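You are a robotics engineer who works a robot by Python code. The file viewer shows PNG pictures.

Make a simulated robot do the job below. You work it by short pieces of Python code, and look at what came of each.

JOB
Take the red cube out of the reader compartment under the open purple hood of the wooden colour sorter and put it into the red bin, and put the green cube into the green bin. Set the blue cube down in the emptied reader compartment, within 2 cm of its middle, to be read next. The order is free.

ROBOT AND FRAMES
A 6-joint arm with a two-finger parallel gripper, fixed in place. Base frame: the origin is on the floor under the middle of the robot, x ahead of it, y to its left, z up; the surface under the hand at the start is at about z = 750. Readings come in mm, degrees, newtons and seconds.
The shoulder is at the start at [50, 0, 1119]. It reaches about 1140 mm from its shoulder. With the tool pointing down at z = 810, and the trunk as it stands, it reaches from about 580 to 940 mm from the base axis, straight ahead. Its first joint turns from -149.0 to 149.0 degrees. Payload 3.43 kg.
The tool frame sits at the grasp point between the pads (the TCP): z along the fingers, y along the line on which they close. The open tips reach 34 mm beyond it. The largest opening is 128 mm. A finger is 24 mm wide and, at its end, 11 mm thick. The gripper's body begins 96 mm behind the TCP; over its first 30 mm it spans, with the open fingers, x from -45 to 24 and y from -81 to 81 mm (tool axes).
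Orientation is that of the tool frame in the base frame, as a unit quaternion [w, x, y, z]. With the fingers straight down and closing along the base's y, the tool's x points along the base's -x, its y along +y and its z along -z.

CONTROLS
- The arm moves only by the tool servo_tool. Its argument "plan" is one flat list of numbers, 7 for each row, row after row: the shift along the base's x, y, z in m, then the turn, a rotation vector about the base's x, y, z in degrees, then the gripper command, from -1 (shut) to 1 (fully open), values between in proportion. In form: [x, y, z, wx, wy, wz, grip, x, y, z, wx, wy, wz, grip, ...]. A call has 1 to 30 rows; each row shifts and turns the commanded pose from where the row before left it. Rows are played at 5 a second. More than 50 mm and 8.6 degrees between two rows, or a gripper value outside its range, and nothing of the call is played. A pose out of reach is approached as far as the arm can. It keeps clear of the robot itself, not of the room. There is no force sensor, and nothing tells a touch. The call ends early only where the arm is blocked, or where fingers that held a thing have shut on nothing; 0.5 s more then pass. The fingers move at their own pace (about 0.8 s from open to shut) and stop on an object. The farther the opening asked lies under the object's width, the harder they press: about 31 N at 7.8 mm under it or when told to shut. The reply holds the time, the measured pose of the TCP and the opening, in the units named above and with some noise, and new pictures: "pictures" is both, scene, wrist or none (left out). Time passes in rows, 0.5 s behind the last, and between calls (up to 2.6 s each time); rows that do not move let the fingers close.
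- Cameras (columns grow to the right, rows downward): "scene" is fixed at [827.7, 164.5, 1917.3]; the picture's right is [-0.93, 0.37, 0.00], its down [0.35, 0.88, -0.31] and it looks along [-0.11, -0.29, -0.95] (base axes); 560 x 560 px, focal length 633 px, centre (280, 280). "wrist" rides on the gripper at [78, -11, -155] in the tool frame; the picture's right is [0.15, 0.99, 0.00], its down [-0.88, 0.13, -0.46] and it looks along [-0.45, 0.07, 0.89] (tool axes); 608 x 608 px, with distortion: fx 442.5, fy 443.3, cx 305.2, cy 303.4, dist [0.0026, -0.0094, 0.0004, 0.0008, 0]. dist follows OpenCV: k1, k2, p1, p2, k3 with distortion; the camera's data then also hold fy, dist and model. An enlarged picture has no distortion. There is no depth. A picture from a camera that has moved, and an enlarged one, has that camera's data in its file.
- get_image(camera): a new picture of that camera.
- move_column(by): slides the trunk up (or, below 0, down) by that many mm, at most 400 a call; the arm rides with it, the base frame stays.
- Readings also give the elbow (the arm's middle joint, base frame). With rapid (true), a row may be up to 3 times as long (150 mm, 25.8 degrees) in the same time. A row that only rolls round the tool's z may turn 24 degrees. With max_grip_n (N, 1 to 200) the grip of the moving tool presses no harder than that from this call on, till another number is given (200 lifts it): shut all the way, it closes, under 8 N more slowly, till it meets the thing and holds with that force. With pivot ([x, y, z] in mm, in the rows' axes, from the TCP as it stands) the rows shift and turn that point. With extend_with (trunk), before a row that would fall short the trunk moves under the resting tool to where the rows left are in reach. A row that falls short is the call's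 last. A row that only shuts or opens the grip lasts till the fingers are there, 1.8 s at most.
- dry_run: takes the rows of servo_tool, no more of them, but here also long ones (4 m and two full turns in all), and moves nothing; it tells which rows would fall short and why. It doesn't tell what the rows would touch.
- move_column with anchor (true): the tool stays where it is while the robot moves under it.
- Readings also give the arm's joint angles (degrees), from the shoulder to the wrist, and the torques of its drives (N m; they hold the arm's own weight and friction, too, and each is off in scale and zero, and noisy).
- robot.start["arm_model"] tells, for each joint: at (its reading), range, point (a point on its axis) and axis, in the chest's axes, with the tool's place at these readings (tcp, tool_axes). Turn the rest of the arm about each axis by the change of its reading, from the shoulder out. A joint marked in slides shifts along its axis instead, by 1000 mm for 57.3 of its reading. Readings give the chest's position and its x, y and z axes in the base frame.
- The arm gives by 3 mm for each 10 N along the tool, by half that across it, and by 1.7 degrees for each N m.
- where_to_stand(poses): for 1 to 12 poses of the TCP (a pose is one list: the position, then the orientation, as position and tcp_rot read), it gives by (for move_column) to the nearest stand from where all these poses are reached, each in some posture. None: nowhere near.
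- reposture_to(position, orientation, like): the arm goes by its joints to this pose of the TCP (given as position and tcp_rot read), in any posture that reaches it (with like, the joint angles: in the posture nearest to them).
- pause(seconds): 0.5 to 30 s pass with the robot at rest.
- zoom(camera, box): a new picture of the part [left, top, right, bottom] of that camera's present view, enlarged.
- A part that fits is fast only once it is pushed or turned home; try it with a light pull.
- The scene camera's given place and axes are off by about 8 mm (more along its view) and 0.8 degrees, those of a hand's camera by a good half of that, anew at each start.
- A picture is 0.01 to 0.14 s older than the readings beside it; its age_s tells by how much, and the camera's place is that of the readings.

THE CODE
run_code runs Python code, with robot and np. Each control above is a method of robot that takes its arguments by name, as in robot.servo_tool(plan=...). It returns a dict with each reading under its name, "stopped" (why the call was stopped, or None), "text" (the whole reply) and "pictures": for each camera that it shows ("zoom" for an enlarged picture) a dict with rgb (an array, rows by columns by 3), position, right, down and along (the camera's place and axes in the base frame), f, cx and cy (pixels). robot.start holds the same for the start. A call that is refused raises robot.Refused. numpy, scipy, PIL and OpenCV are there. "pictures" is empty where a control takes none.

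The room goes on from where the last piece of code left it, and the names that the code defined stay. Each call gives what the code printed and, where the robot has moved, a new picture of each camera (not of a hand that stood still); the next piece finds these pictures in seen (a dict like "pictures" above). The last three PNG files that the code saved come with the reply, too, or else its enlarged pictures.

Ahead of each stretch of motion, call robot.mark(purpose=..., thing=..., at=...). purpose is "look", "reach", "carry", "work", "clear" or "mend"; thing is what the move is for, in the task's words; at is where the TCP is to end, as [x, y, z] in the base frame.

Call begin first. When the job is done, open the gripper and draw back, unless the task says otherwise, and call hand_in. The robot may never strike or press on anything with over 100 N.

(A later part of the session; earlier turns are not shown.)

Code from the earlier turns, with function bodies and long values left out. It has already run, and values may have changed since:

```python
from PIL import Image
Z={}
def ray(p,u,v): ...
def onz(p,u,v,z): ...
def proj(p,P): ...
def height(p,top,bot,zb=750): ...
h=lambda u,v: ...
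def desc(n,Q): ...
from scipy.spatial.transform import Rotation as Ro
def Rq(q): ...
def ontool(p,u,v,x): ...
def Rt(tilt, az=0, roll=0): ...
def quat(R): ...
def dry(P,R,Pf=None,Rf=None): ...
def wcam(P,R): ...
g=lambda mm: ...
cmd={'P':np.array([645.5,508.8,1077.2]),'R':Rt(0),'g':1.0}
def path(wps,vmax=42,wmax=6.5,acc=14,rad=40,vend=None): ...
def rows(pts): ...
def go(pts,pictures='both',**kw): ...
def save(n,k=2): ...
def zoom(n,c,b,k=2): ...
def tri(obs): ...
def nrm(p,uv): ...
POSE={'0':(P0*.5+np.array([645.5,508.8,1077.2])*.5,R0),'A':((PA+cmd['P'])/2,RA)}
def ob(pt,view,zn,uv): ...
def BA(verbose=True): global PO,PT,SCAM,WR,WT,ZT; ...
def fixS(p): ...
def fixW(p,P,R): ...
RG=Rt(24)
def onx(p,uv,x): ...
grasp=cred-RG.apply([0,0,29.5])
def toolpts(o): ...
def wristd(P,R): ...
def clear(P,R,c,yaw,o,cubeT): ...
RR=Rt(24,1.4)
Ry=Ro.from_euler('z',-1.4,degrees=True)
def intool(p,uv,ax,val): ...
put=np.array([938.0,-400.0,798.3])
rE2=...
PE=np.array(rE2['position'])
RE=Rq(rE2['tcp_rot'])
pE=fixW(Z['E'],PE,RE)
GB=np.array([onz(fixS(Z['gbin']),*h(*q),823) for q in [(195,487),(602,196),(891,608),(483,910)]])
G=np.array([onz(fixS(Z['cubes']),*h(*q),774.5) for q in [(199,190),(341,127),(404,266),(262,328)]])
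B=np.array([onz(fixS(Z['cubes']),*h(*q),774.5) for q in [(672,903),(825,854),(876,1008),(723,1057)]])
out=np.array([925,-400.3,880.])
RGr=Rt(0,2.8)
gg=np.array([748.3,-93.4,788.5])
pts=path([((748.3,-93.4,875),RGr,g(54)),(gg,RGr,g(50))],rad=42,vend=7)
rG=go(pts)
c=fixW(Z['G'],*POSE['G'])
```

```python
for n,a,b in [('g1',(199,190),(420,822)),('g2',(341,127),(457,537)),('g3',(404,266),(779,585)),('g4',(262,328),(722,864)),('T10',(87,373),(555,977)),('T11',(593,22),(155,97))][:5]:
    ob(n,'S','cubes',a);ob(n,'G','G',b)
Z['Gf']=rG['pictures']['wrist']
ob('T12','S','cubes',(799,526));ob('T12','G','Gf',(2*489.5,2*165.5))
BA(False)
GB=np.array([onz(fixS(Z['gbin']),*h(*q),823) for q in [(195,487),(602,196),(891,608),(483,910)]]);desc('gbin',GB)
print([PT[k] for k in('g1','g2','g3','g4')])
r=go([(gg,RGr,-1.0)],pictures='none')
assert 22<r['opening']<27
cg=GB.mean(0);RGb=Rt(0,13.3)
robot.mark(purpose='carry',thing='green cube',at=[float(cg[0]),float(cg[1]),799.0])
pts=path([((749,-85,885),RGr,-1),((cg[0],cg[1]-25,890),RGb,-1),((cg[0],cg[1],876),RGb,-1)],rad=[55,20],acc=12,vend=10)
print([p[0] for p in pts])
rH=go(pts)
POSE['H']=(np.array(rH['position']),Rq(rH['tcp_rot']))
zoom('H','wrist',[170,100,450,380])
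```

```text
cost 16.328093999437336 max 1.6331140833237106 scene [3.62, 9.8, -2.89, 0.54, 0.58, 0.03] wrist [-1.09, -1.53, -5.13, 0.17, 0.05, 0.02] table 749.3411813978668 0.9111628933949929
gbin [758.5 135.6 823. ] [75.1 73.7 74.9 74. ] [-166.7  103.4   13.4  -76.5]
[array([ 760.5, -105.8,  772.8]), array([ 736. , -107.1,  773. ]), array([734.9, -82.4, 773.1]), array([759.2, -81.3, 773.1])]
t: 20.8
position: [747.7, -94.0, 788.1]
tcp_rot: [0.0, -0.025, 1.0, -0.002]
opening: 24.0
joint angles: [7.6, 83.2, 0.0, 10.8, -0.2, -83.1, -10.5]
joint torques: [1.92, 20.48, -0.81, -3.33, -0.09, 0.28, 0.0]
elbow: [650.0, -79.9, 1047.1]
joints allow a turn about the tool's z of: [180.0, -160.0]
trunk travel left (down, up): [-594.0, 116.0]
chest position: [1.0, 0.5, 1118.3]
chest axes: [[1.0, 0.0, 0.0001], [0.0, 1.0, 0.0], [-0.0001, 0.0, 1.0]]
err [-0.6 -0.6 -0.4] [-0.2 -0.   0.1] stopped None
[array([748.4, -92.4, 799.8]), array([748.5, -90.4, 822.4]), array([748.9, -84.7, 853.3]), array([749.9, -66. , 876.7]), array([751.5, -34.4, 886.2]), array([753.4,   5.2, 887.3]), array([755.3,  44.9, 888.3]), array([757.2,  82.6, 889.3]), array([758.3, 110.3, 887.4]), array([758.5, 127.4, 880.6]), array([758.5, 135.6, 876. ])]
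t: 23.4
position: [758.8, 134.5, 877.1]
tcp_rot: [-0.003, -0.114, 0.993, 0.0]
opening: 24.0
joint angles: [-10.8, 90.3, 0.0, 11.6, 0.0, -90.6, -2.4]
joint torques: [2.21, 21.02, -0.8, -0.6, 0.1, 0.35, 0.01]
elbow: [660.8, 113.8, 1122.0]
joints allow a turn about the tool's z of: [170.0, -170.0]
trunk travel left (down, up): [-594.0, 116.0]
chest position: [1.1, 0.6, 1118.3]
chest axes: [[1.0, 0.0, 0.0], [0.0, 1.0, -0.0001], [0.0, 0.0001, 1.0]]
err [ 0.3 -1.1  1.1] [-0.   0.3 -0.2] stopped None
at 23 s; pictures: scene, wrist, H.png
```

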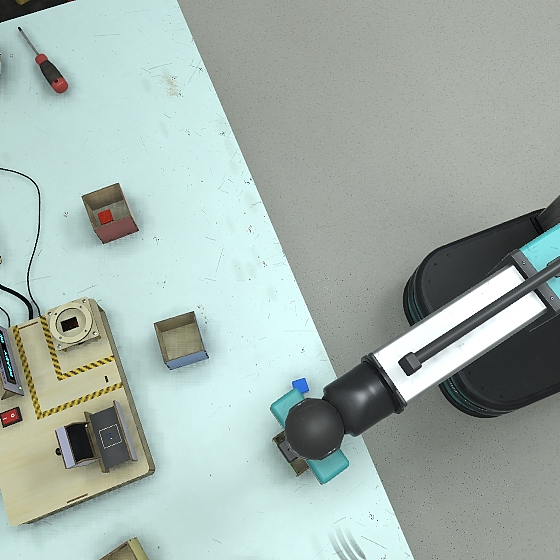

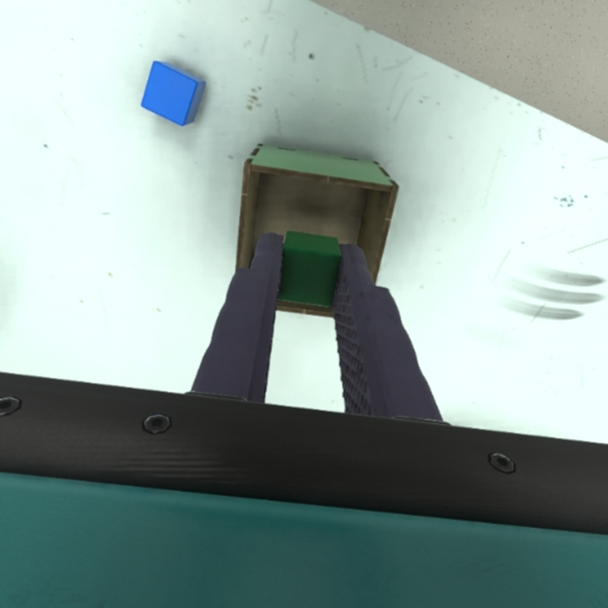

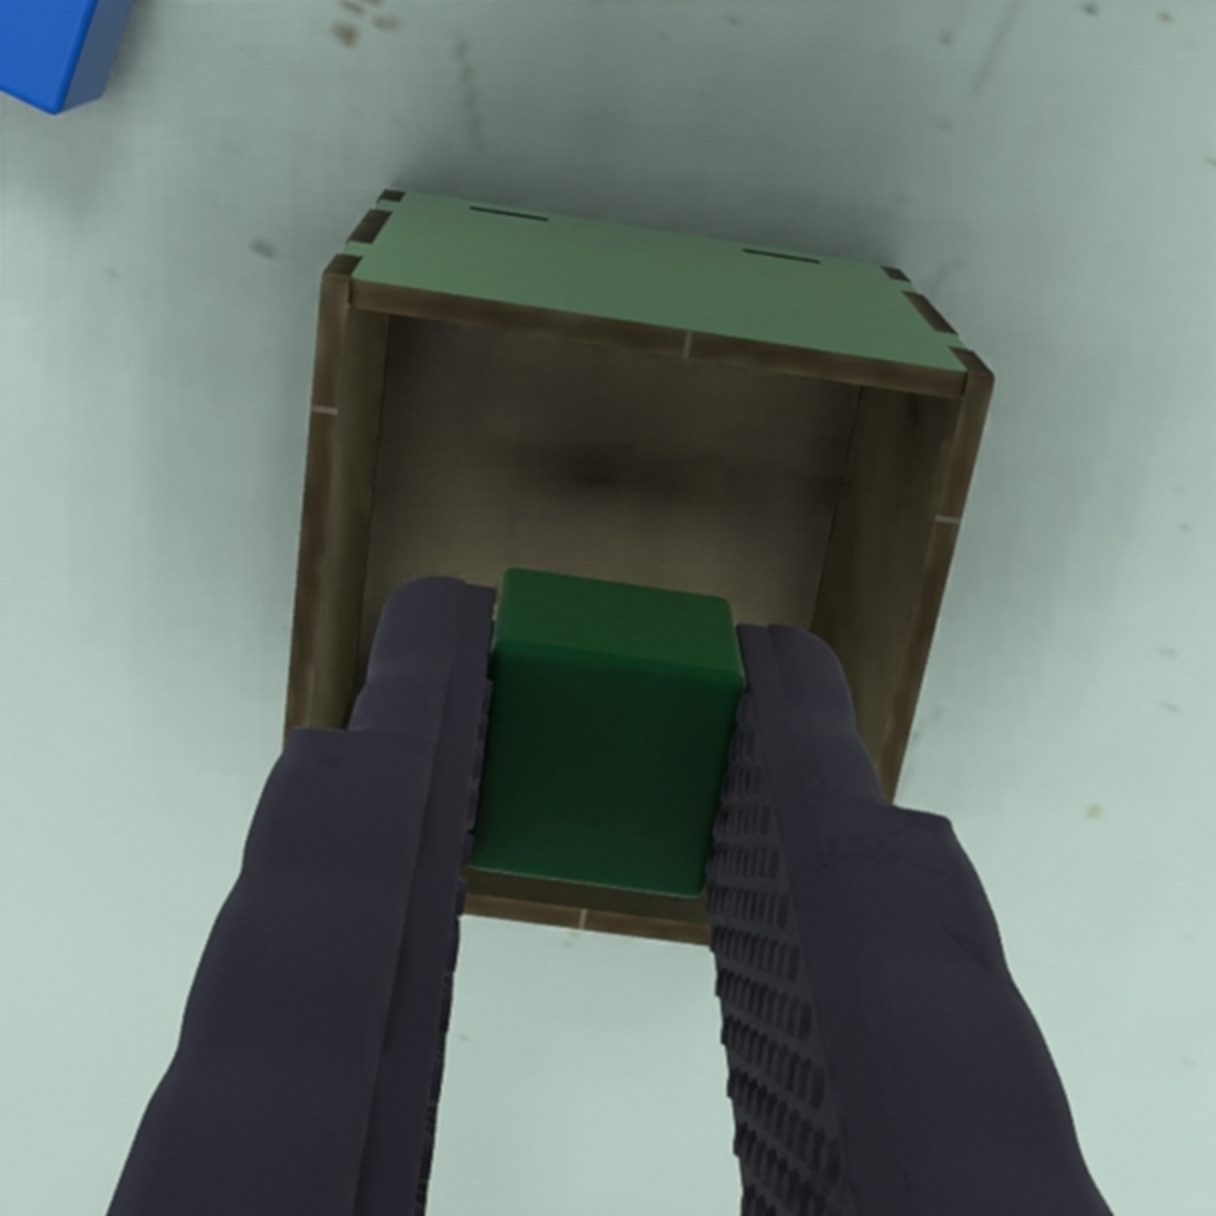

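```python
for n,a,b in [('q1',(531,258),(325,410)),('q2',(750,423),(688,344)),('q3',(798,666),(947,520)),('q4',(355,701),(583,918)),('T13',(460,196),(263,247))]:
    ob(n,'S','gbin',a);ob(n,'H','H',b)
BA(False)
for k in('q1','q2','q3','q4'):print(PT[k])
PH,RH=POSE['H'];pH=fixW(Z['H'],PH,RH);Rg=Ro.from_euler('z',-13.3,degrees=True);zr=np.mean([PT[k][2] for k in('q1','q2','q3','q4')])+PH[2]-PO['H'][0][2]
for q in [(348,305),(337,411),(312,720),(961,398),(936,519),(875,770),(688,344),(583,918)]: print(Rg.apply(onz(pH,*h(*q),zr)-PH))
zoom('Hb','wrist',[110,30,240,160],1)
```

```text
cost 16.47197049693473 max 1.645068016149225 scene [3.82, 9.87, -2.84, 0.54, 0.6, 0.03] wrist [-1.08, -1.54, -5.17, 0.18, 0.05, 0.0] table 749.3360176171633 0.8922174744051775
[744.1  95.9 824.3]
[722.7 130.4 824.2]
[729.8 165.5 824.5]
[792.8 145.9 824. ]
[-34.9 -32.6 -52.9]
[-23.4 -32.8 -52.9]
[ 13.7 -32.6 -52.9]
[-34.8  35.2 -52.9]
[-21.   35.6 -52.9]
[ 10.4  35.3 -52.9]
[-36.2   4.4 -52.9]
[ 35.5   3.3 -52.9]
at 23 s; pictures: Hb.png
```

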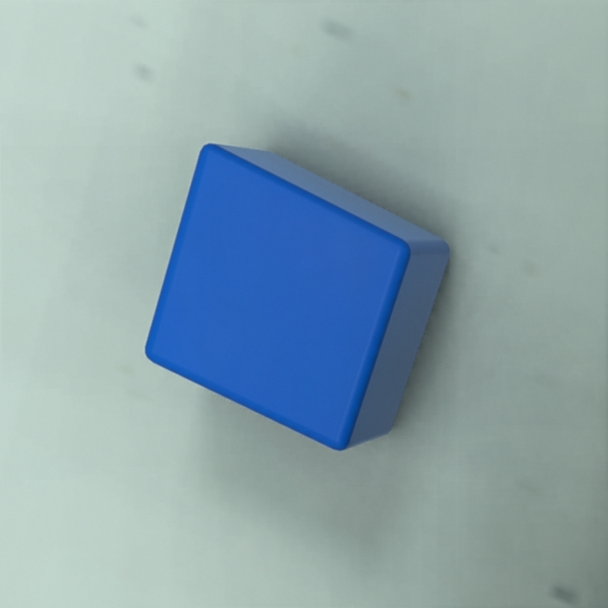

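```python
for n,a,b in [('b1',(672,903),(142,357)),('b2',(825,854),(206,140)),('b3',(876,1008),(412,243)),('b4',(723,1057),(343,453))]:
    ob(n,'S','cubes',a);ob(n,'H','Hb',(2*b[0],2*b[1]))
BA(False);B=np.array([PT[k] for k in('b1','b2','b3','b4')]);desc('blue',B)
put=np.array([758.1,136.4,798.2])
robot.mark(purpose='carry',thing='green cube',at=put.tolist())
rI=go(path([((758.1,136.4,850),RGb,-1),(put,RGb,-1)],vmax=22,acc=8,vend=5,rad=15))
if rI['stopped'] is None and np.linalg.norm(np.array(rI['position'])-put)<3:
    robot.mark(purpose='clear',thing='green cube',at=[756.0,136.0,880.0])
    rI2=go([(put,RGb,g(28.3))])
zoom('I','wrist',[150,110,470,430])
```

```text
cost 16.545013140227454 max 1.6393943062829275 scene [3.87, 9.84, -2.8, 0.54, 0.6, 0.04] wrist [-1.07, -1.57, -5.17, 0.17, 0.05, 0.0] table 749.3757506221556 0.8732735012623496
blue [721.5  38.6 772.5] [24.8 24.5 24.8 24.6] [176.5  86.3  -3.3 -93.6]
t: 25.1
position: [759.2, 134.5, 797.0]
tcp_rot: [-0.002, -0.114, 0.993, 0.001]
opening: 24.0
joint angles: [-10.8, 84.0, 0.0, 11.9, 0.0, -84.3, -2.4]
joint torques: [2.48, 21.21, -0.36, -3.32, -0.04, 0.26, -0.02]
elbow: [663.2, 116.2, 1052.7]
joints allow a turn about the tool's z of: [170.0, -170.0]
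trunk travel left (down, up): [-594.0, 116.0]
chest position: [1.0, 0.5, 1118.3]
chest axes: [[1.0, 0.0, 0.0001], [0.0, 1.0, 0.0], [-0.0001, 0.0, 1.0]]
err [ 1.1 -1.9 -1.2] [ 0.1  0.2 -0.2] stopped None
t: 26.1
position: [759.2, 134.3, 797.0]
tcp_rot: [-0.002, -0.114, 0.993, 0.001]
opening: 28.0
joint angles: [-10.8, 84.0, 0.0, 11.8, 0.0, -84.3, -2.4]
joint torques: [1.98, 21.49, -0.67, -3.35, -0.03, 0.25, 0.0]
elbow: [663.2, 116.2, 1052.7]
joints allow a turn about the tool's z of: [170.0, -170.0]
trunk travel left (down, up): [-594.0, 116.0]
chest position: [1.0, 0.5, 1118.3]
chest axes: [[1.0, 0.0, 0.0001], [0.0, 1.0, 0.0], [-0.0001, 0.0, 1.0]]
err [ 1.1 -2.1 -1.2] [ 0.1  0.2 -0.2] stopped None
at 26 s; pictures: scene, wrist, I.png
```

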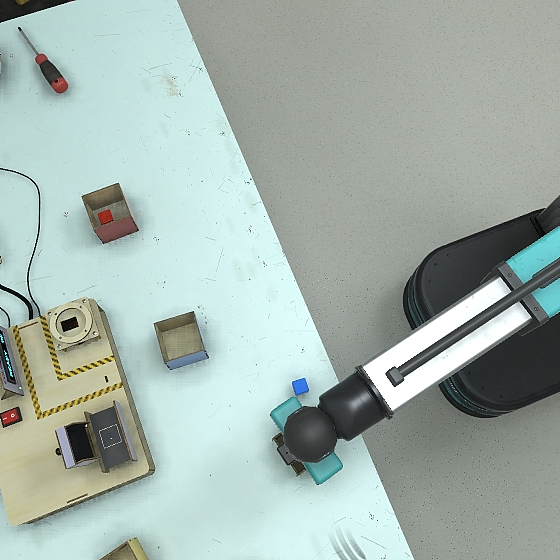

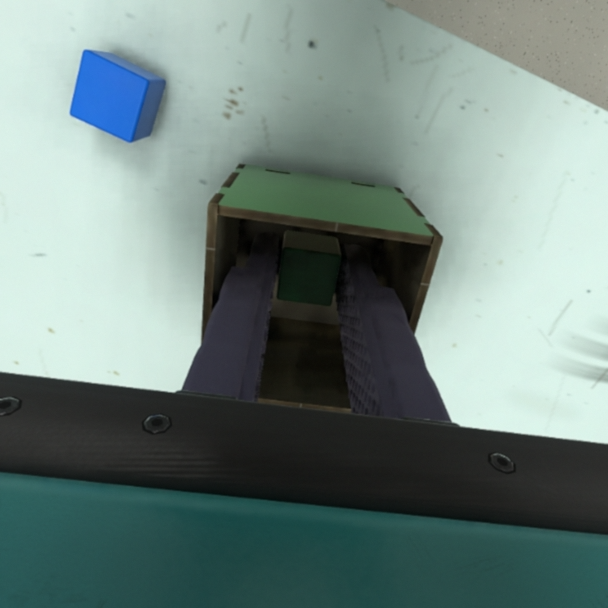

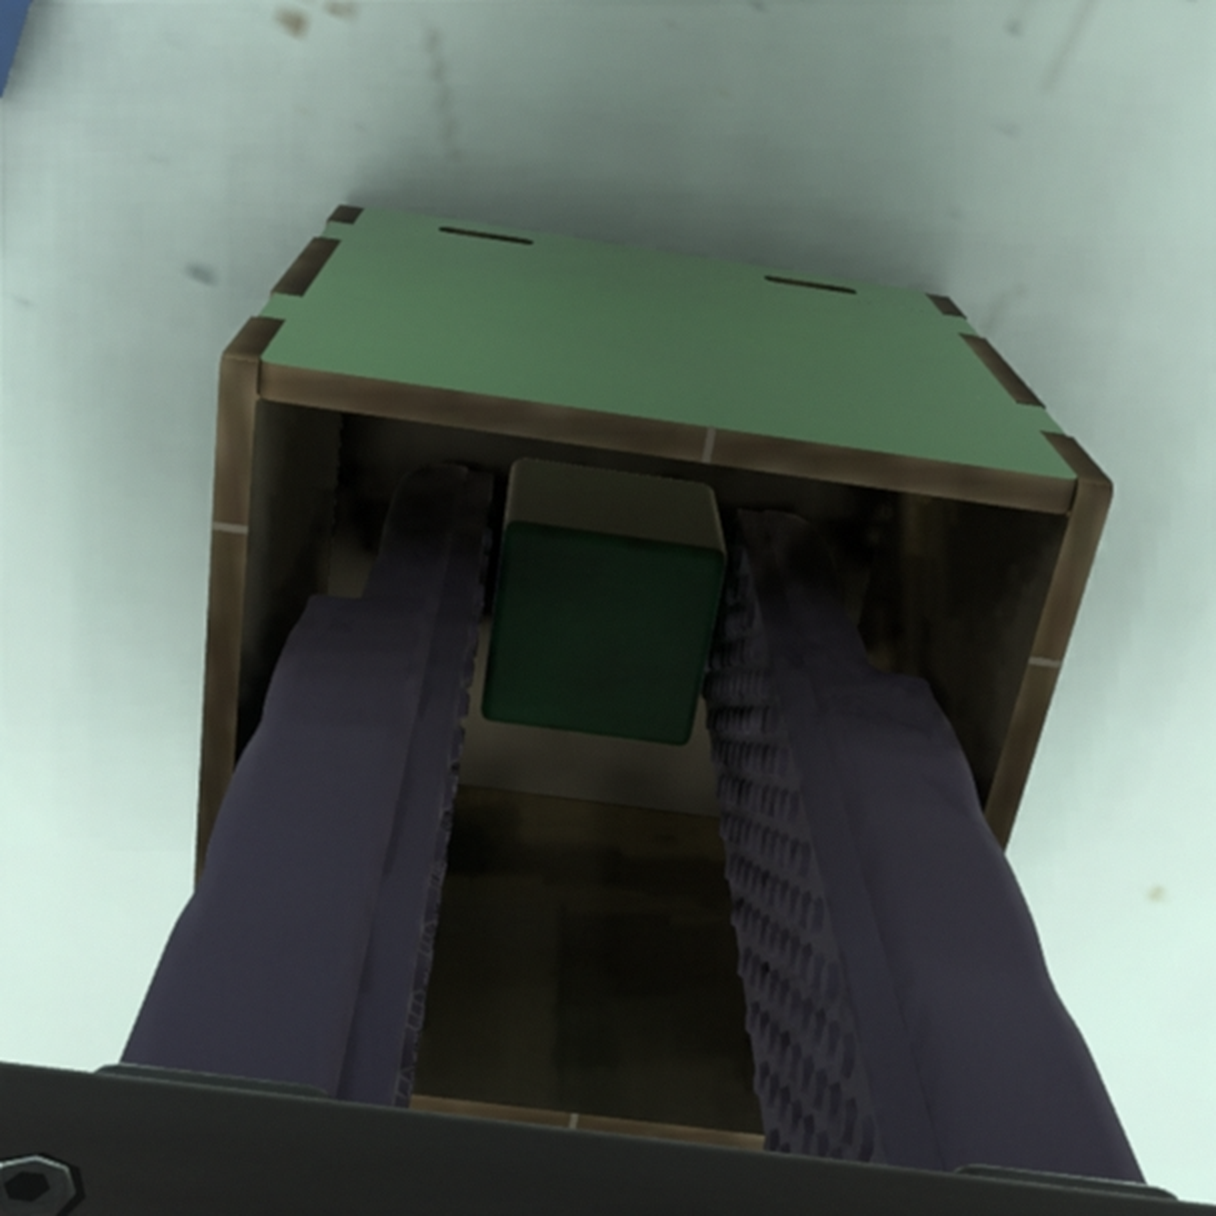

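```python
out=np.array([758.1,136.4,882.])
robot.mark(purpose='clear',thing='green cube',at=out.tolist())
rJ=go(path([(out,RGb,g(28.3))],vmax=30,acc=9,vend=18))
Image.fromarray(rJ['pictures']['wrist']['rgb']).save('J.png')
RBl=Rt(24,-3.5);cbl=np.array([721.6,38.7,762.0]);gb=cbl-RBl.apply([0,0,29.7]);print(gb)
ptsB=path([((700,40,885),RBl,g(47)),(gb,RBl,g(47))],rad=35,vmax=36,acc=12,vend=7)
print([p[0] for p in ptsB],robot.dry_run(plan=rows(ptsB))['text'])
```

```text
t: 27.6
position: [758.4, 135.7, 882.3]
tcp_rot: [-0.002, -0.114, 0.993, 0.001]
opening: 28.0
joint angles: [-10.9, 90.7, 0.0, 11.6, 0.0, -90.9, -2.3]
joint torques: [2.69, 21.6, -0.87, -0.83, 0.02, 0.09, -0.09]
elbow: [658.4, 114.4, 1126.5]
joints allow a turn about the tool's z of: [170.0, -170.0]
trunk travel left (down, up): [-594.0, 116.0]
chest position: [1.1, 0.5, 1118.3]
chest axes: [[1.0, 0.0, 0.0], [0.0, 1.0, 0.0], [0.0, 0.0, 1.0]]
err [ 0.3 -0.7  0.3] [ 0.1  0.2 -0.2] stopped None
[709.5  39.4 789.1]
[array([754.2, 129.9, 882.2]), array([746.4, 117. , 882.6]), array([734.7,  97.6, 883.2]), array([723. ,  78.1, 883.8]), array([711.3,  58.8, 884.3]), array([703.9,  44.8, 875.5]), array([703.3,  39.8, 852.2]), array([705.8,  39.7, 827. ]), array([707.7,  39.5, 808.1]), array([708.9,  39.5, 795.4]), array([709.5,  39.4, 789.1])] every row is in reach
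at 28 s; pictures: scene, wrist, J.png
```

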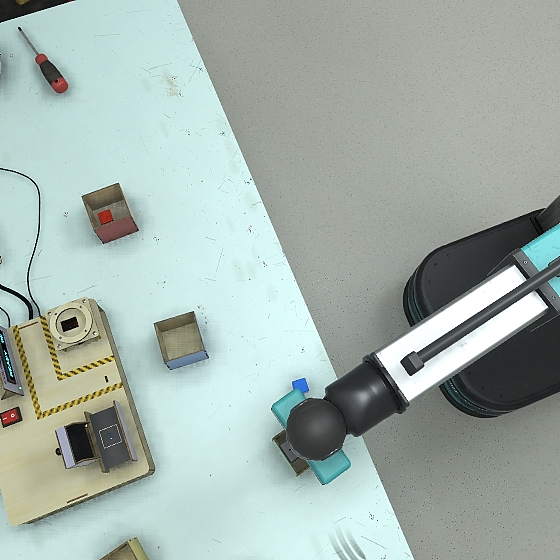

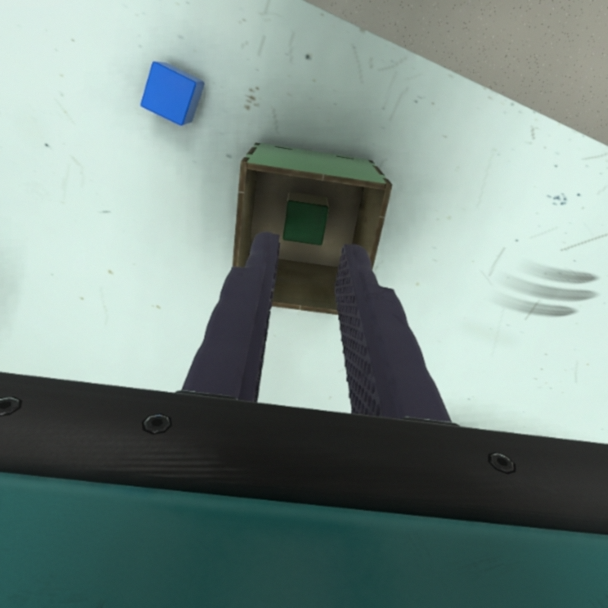

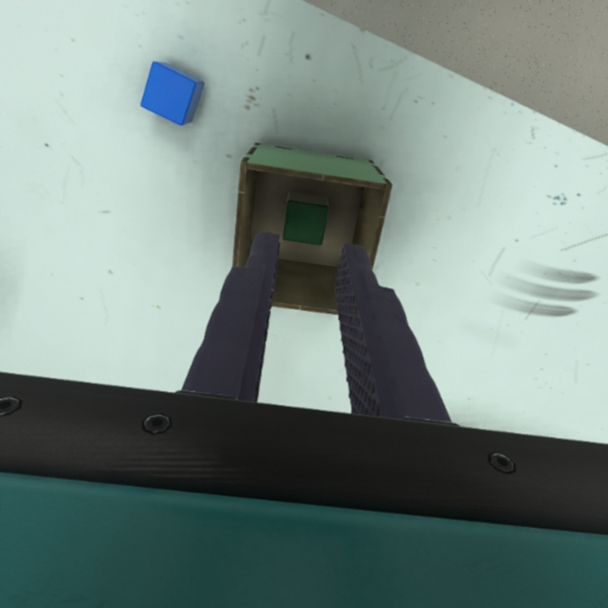

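```python
robot.mark(purpose='reach',thing='blue cube',at=gb.tolist())
rK=go(ptsB)
PK,RK=np.array(rK['position']),Rq(rK['tcp_rot'])
zoom('K','wrist',[200,140,420,360])
c=fixW(Z['K'],PK,RK);print([2*proj(c,q) for q in B])
zoom('empty','scene',[50,392,143,485])
```

```text
t: 30.1
position: [709.5, 39.6, 790.1]
tcp_rot: [0.208, 0.031, 0.978, -0.005]
opening: 47.1
joint angles: [-4.6, 79.4, 0.0, 2.9, -4.0, -55.7, 9.9]
joint torques: [1.44, 16.54, -1.06, -5.89, -0.1, 0.76, 0.01]
elbow: [507.7, 35.9, 1032.4]
joints allow a turn about the tool's z of: [160.0, -180.0]
trunk travel left (down, up): [-594.0, 116.0]
chest position: [1.0, 0.5, 1118.4]
chest axes: [[1.0, 0.0, 0.0001], [0.0, 1.0, 0.0], [-0.0001, 0.0, 1.0]]
err [-0.   0.2  1. ] [ 0.2 -0.  -0.1] stopped None
[array([423.5, 866. ]), array([452. , 649.4]), array([764.8, 689.1]), array([710.3, 903.2])]
at 30 s; pictures: scene, wrist, K.png, empty.png
```

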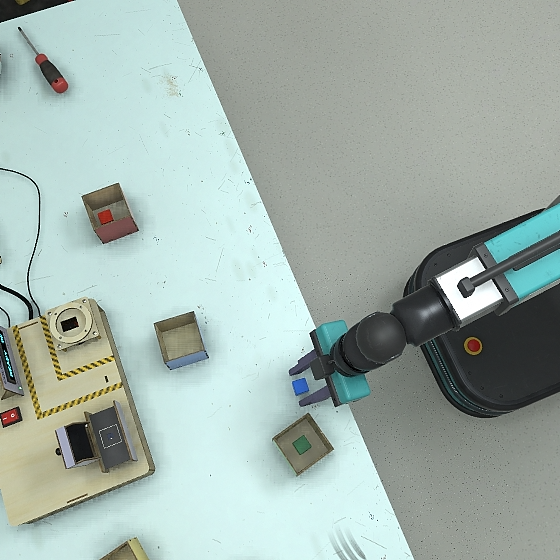

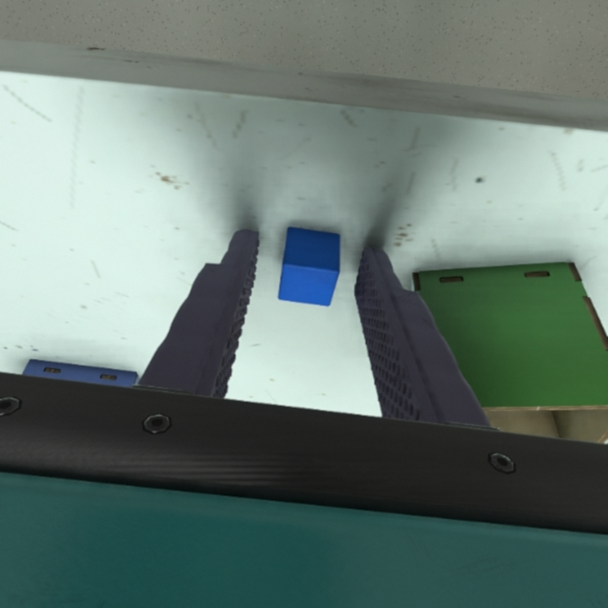

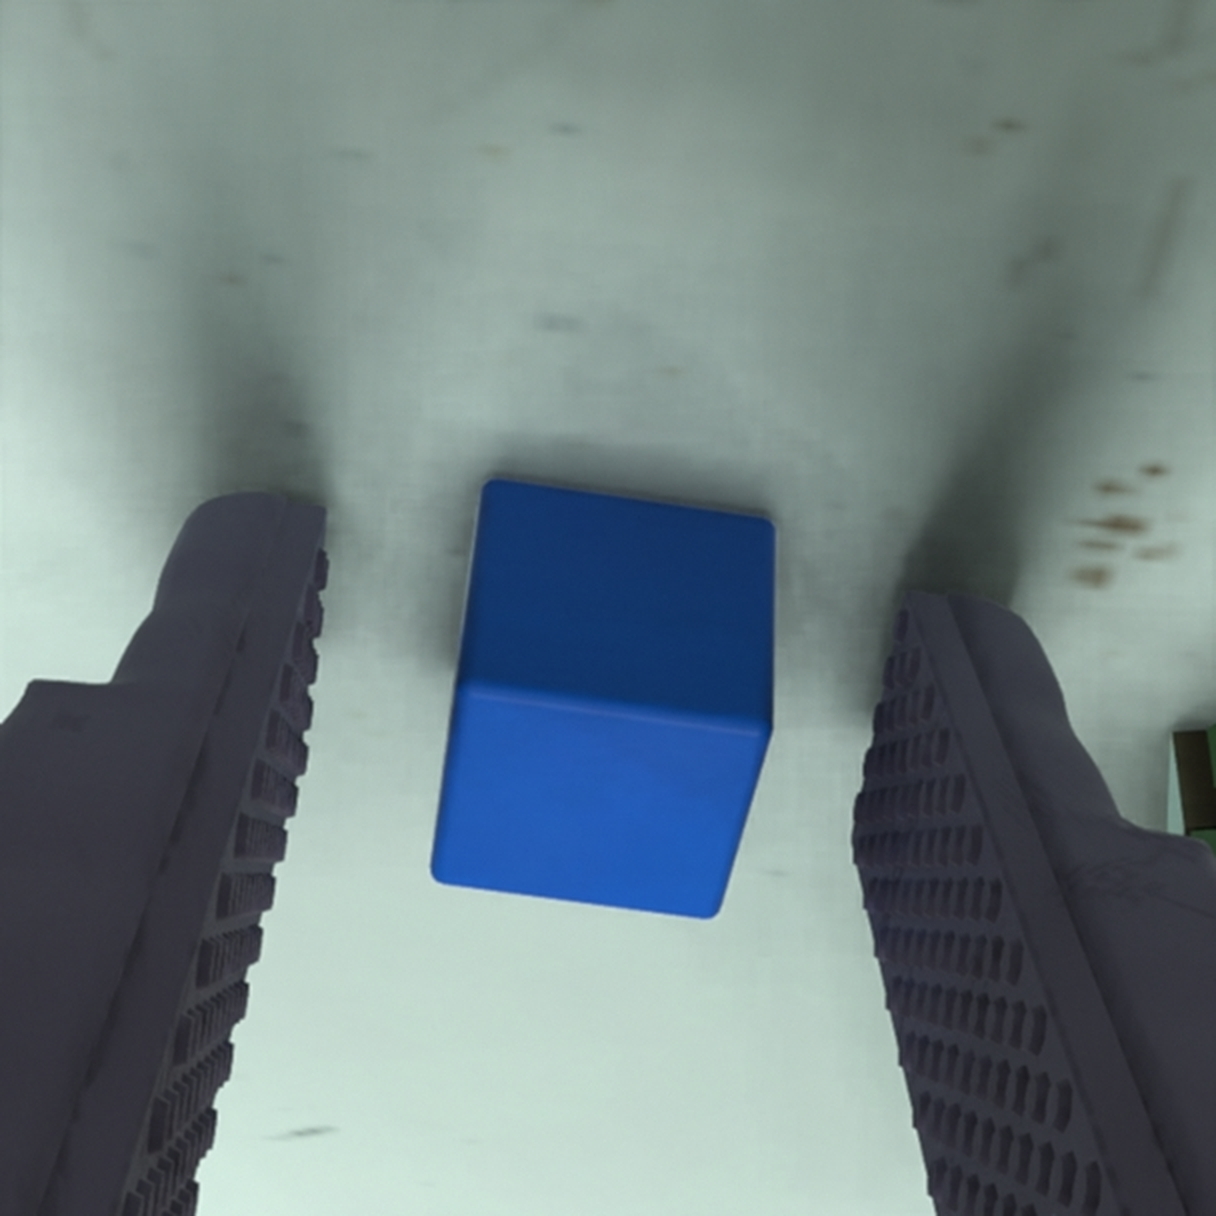

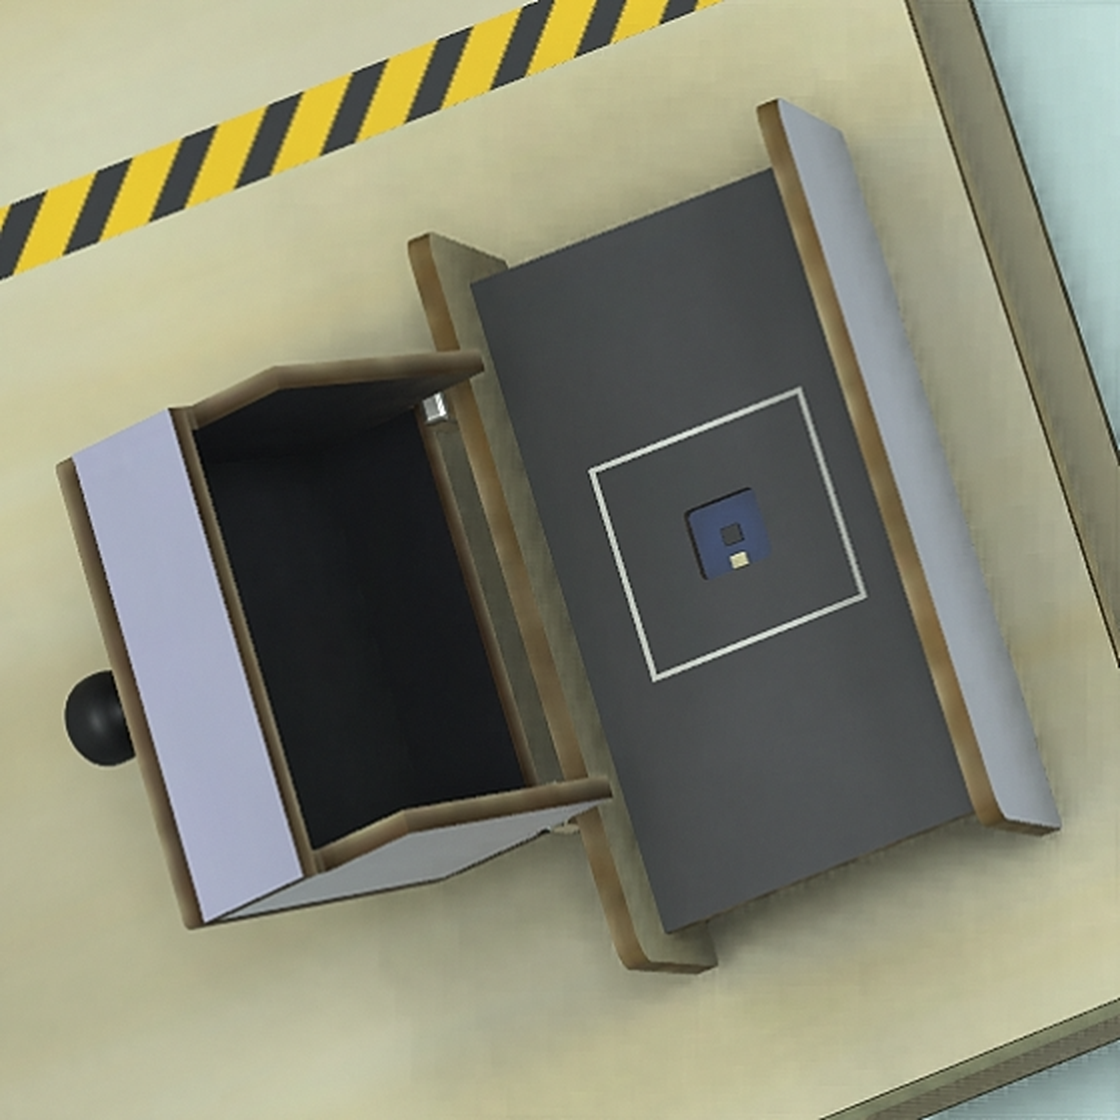

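```python
SQ=np.array([onz(fixS(Z['empty']),*h(*q),PT['mk+b'][2]) for q in [(591,471),(799,390),(864,596),(655,679)]]);desc('square',SQ)
r=go([(gb,RBl,-1.0)],pictures='none')
assert 22<r['opening']<27
put=np.array([grasp[0],grasp[1],886.6]);print(put)
robot.mark(purpose='carry',thing='blue cube',at=put.tolist())
pts=path([((722,36,865),RBl,-1),((1027,9.5,955),RG,-1),(put,RG,-1)],rad=[45,35],acc=12,vend=5)
print([p[0] for p in pts])
t=robot.dry_run(plan=rows(pts))['text'];print(t);assert 'every row' in t
rL=go(pts)
zoom('L','wrist',[200,140,420,360])
zoom('Ls','scene',[50,392,143,485])
```

```text
square [1049.6    8.8  845.7] [29.5 29.5 29.4 29.6] [179.9  90.2   0.1 -89.8]
t: 31.6
position: [709.3, 39.9, 789.7]
tcp_rot: [0.209, 0.031, 0.977, -0.006]
opening: 24.1
joint angles: [-4.7, 79.4, 0.0, 2.9, -4.0, -55.6, 9.9]
joint torques: [2.07, 16.84, -0.79, -6.21, -0.12, 0.73, -0.02]
elbow: [510.9, 36.7, 1031.8]
joints allow a turn about the tool's z of: [160.0, -180.0]
trunk travel left (down, up): [-594.0, 116.0]
chest position: [1.0, 0.5, 1118.3]
chest axes: [[1.0, 0.0, 0.0001], [0.0, 1.0, 0.0], [-0.0001, 0.0, 1.0]]
err [-0.2  0.5  0.6] [ 0.1 -0.2 -0.1] stopped None
[1037.8    9.5  886.6]
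[array([711.3,  38.9, 800.1]), array([714.9,  38. , 821.9]), array([725.6,  36.2, 850. ]), array([750.3,  33.6, 871.9]), array([786.1,  30.4, 883.9]), array([823.2,  27.2, 894.9]), array([860.2,  24. , 905.8]), array([897.3,  20.8, 916.7]), array([934.4,  17.5, 927.7]), array([969.6,  14.5, 938.1]), array([1000.2,   11.8,  946.7]), array([1020. ,   10.2,  943.9]), array([1029.8,    9.6,  930.9]), array([1033.5,    9.5,  914. ]), array([1035.7,    9.5,  900.3]), array([1037.1,    9.5,  891.2]), array([1037.8,    9.5,  886.6])]
every row is in reach
t: 35.3
position: [1038.2, 8.9, 885.8]
tcp_rot: [0.206, 0.002, 0.979, -0.001]
opening: 24.1
joint angles: [-0.6, 89.5, 0.0, 21.1, -0.4, -65.7, 0.9]
joint torques: [2.92, 26.48, -0.72, -0.17, -0.06, 0.88, -0.14]
elbow: [840.0, 8.2, 1111.7]
joints allow a turn about the tool's z of: [170.0, -170.0]
trunk travel left (down, up): [-594.0, 116.0]
chest position: [1.1, 0.5, 1118.3]
chest axes: [[1.0, 0.0, 0.0], [0.0, 1.0, 0.0], [0.0, 0.0, 1.0]]
err [ 0.4 -0.6 -0.8] [-0.1  0.2 -0.2] stopped None
at 35 s; pictures: scene, wrist, L.png, Ls.png
```

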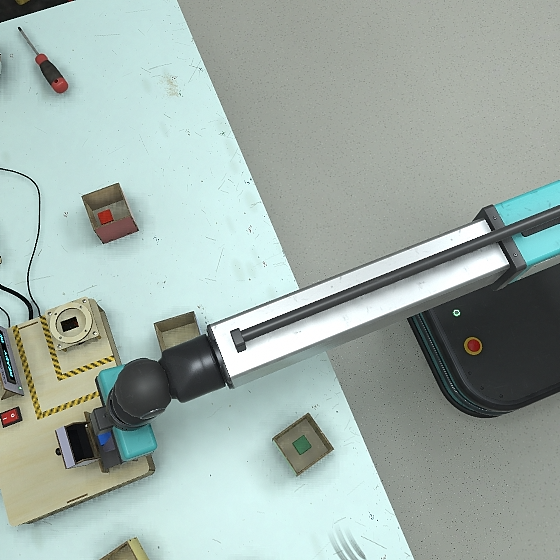

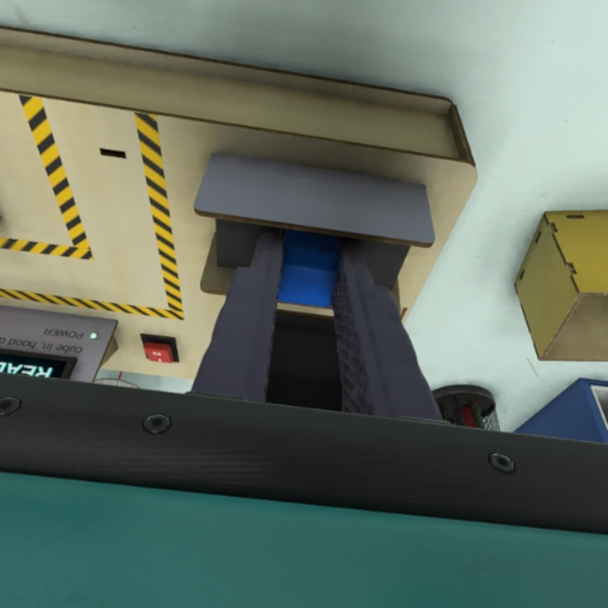

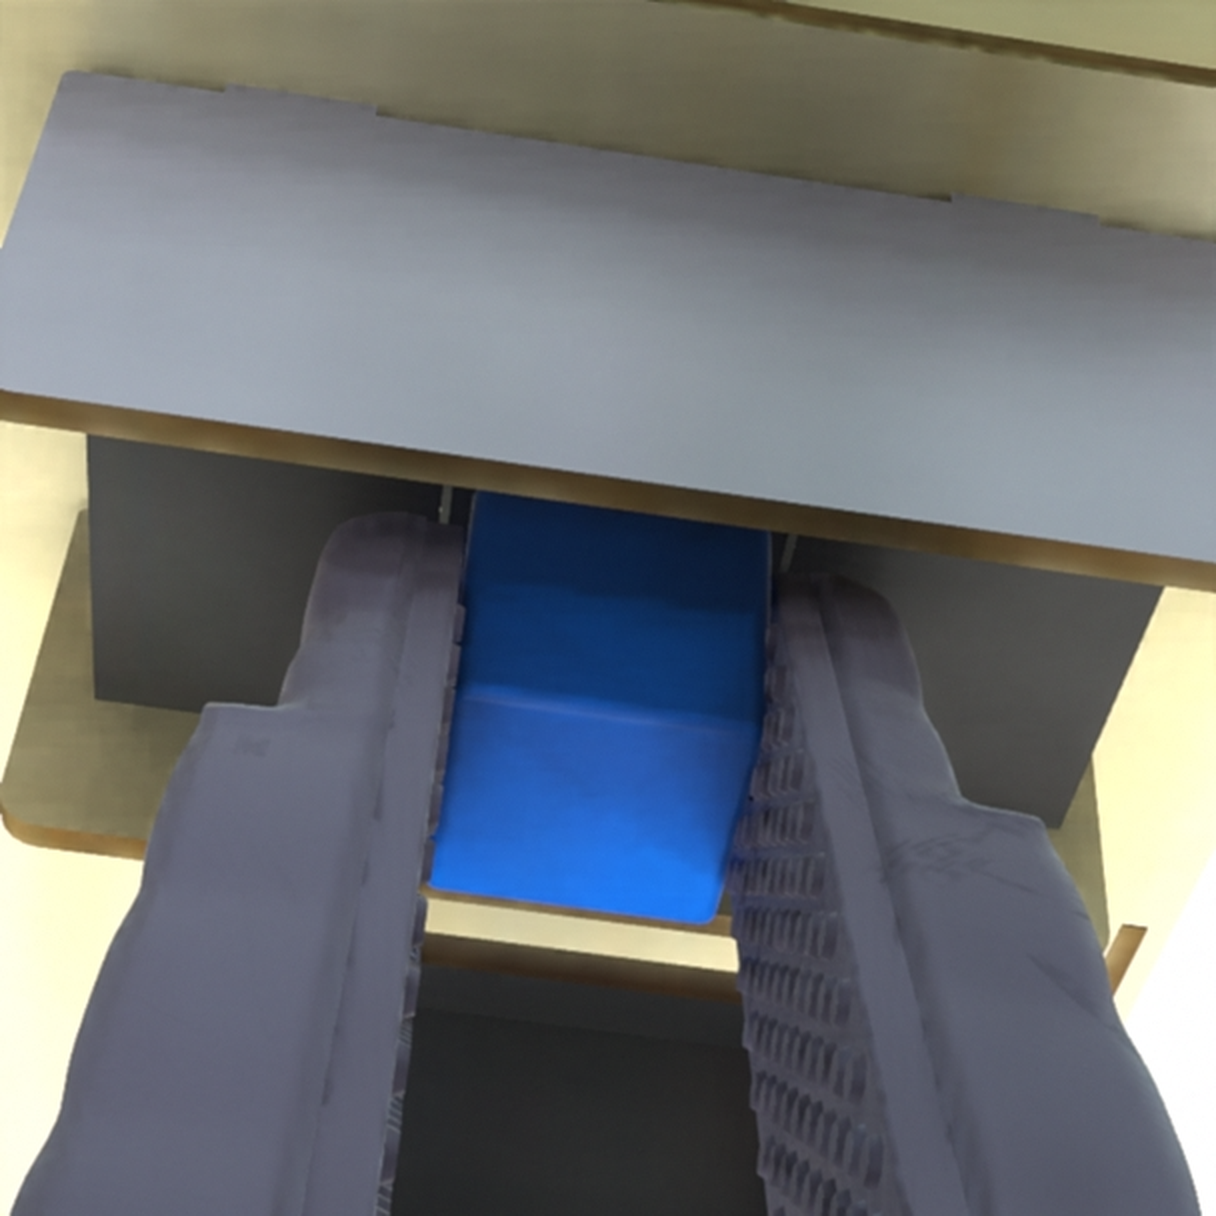

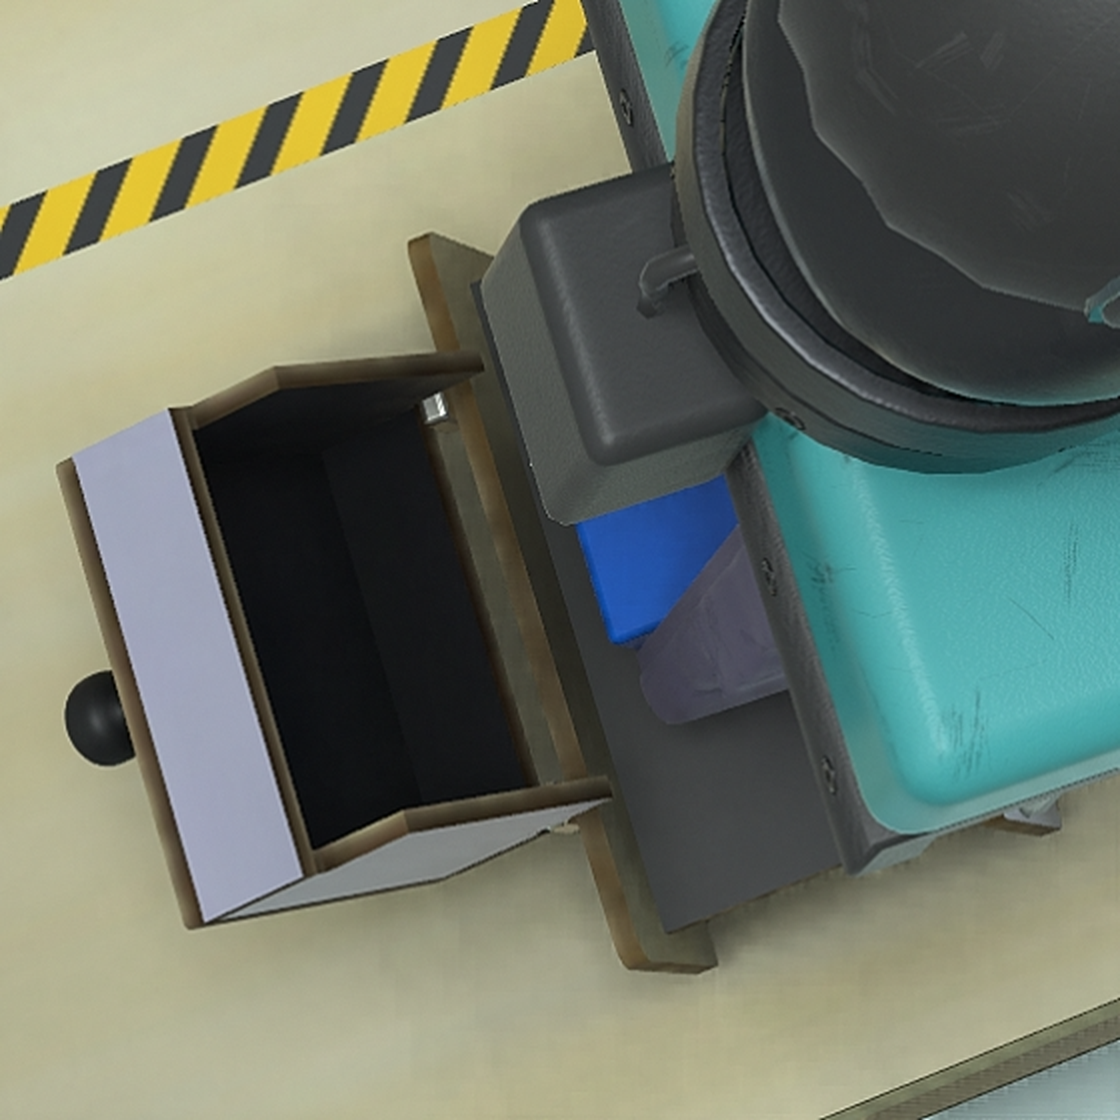

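```python
p2=put-[0,0,1.5]; end=np.array([965,9.5,1030.])
robot.mark(purpose='clear',thing='blue cube',at=end.tolist())
first=[(p2,RG,-1.0),(p2,RG,g(44))]
keep=dict(cmd);cmd['P'],cmd['R'],cmd['g']=first[-1]
rest=path([((1015,9.5,945),RG,g(44)),(end,RG,1.0)],acc=12,rad=30)
cmd.update(keep)
rM=go(first+rest)
zoom('Ms','scene',[50,392,143,485])
zoom('Mb','scene',[60,170,380,490])
```

```text
t: 38.2
position: [965.2, 8.4, 1030.7]
tcp_rot: [0.21, 0.002, 0.978, -0.001]
opening: 127.7
joint angles: [-0.6, 99.5, 0.0, 17.5, -0.4, -75.2, 0.9]
joint torques: [2.14, 24.63, -0.46, 4.53, -0.06, 0.75, -0.01]
elbow: [767.7, 7.4, 1240.8]
joints allow a turn about the tool's z of: [170.0, -170.0]
trunk travel left (down, up): [-594.0, 116.0]
chest position: [1.1, 0.5, 1118.3]
chest axes: [[1.0, 0.0, 0.0], [0.0, 1.0, 0.0], [0.0, 0.0, 1.0]]
err [ 0.2 -1.1  0.7] [-0.1 -0.2 -0.2] stopped None
at 38 s; pictures: scene, wrist, Ms.png, Mb.png
```

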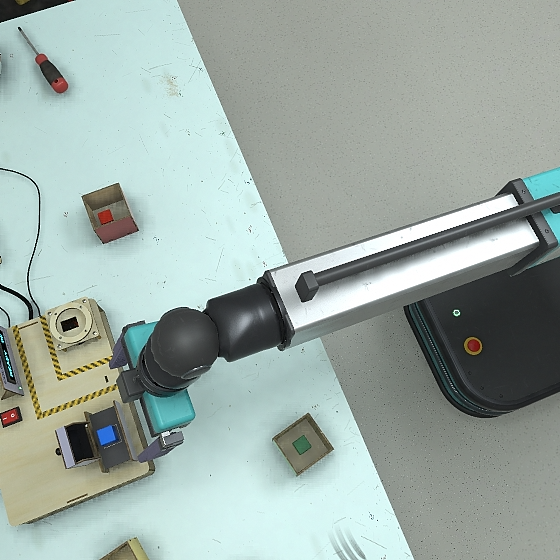

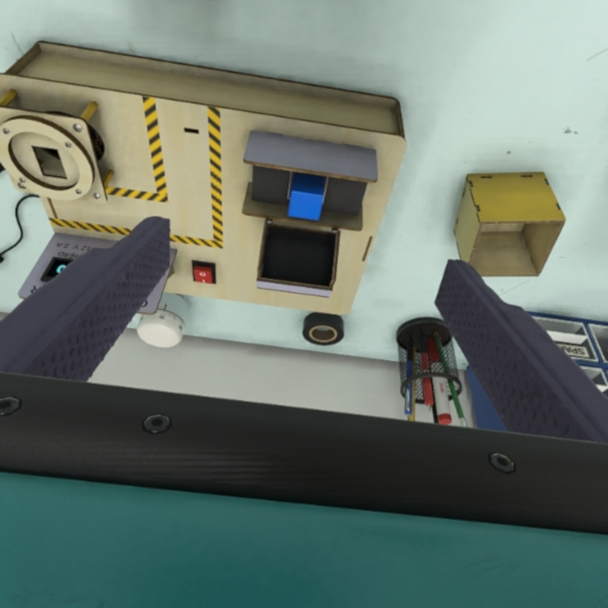

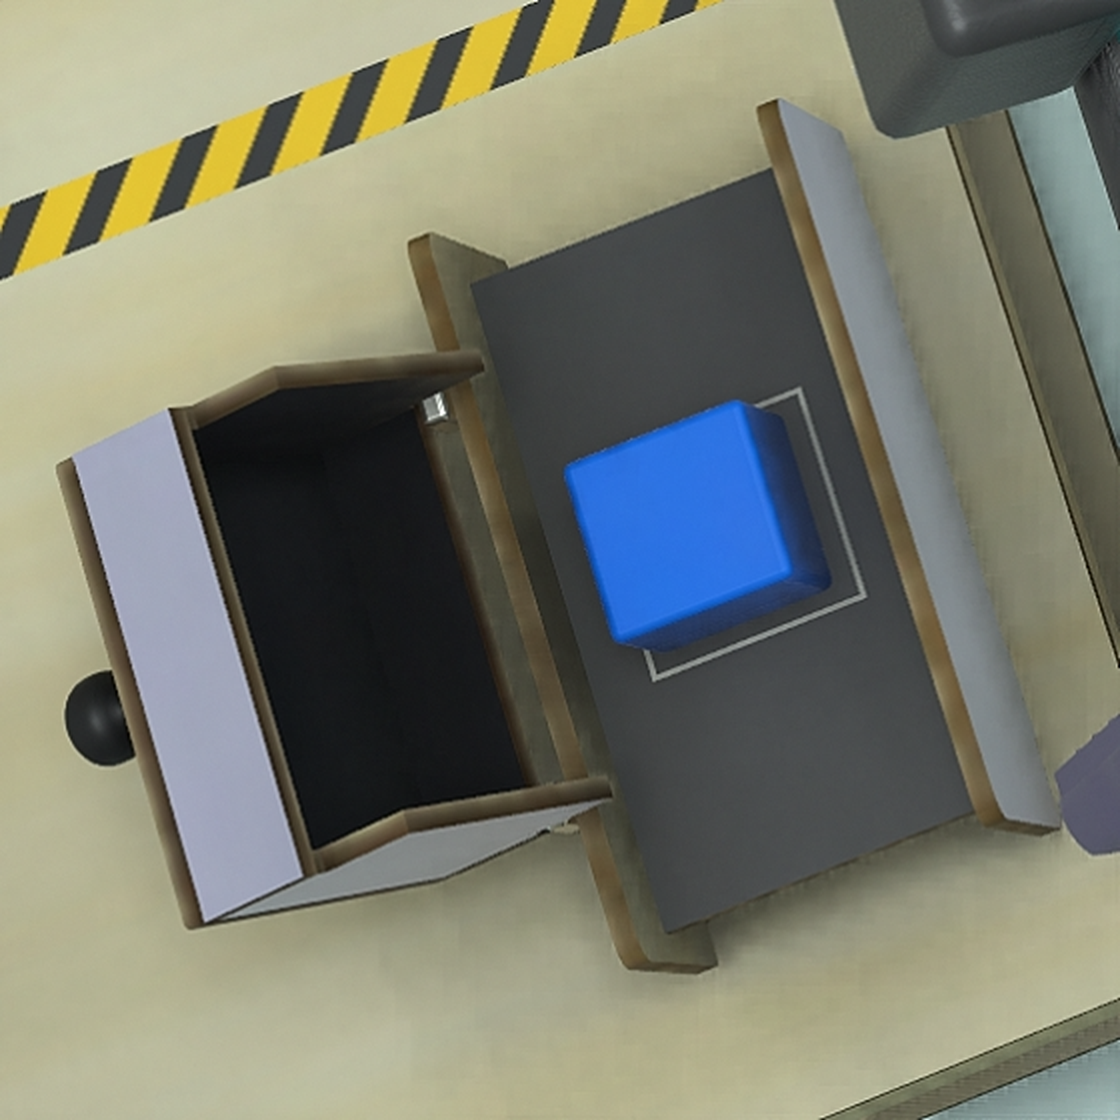

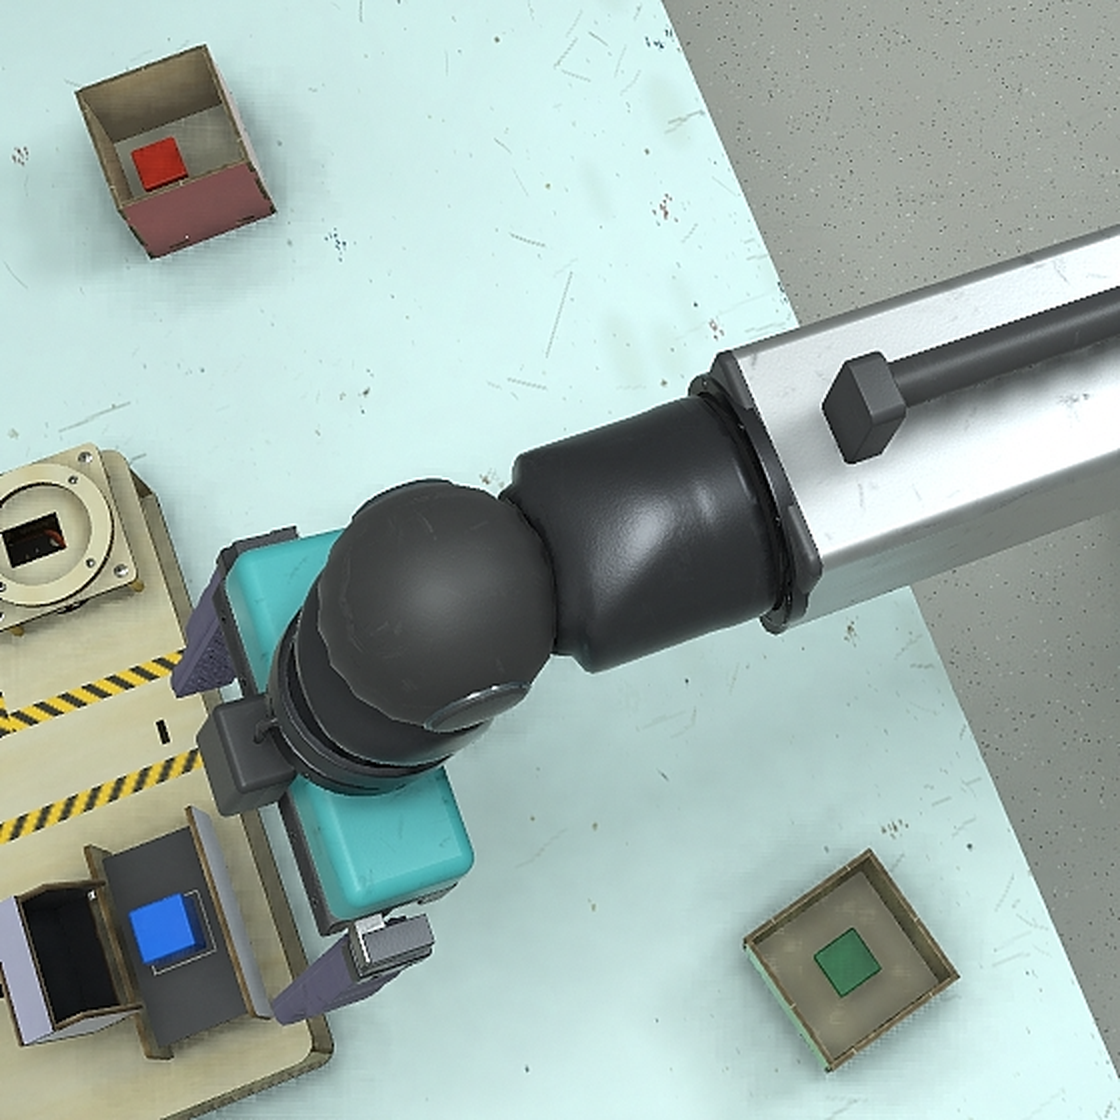

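```python
Q=np.array([onz(fixS(Z['Ms']),*h(*q),SQ[0,2]+24.5) for q in [(563,467),(741,398),(792,573),(615,646)]]);desc('blue',Q)
print('offset',np.linalg.norm((Q.mean(0)-SQ.mean(0))[:2]))
desc('gbin now',np.array([onz(fixS(Z['Mb']),*h(*q),823) for q in [(743,940),(870,848),(961,977),(833,1072)]]));desc('gbin before',GB)
```

```text
blue [1050.3    8.6  870.2] [24.6 24.3 24.5 24.8] [179.9  89.1   1.  -90.6]
offset 0.6523267132564253
gbin now [758.5 135.5 823. ] [75.3 74.  75.2 73.9] [-166.4  103.5   13.5  -76.4]
gbin before [758.5 135.6 823. ] [75.1 73.7 74.9 74. ] [-166.7  103.4   13.4  -76.5]
at 38 s; pictures: none, as the robot has not moved
```

Request:
hand_in()

```text
Handed in.
```

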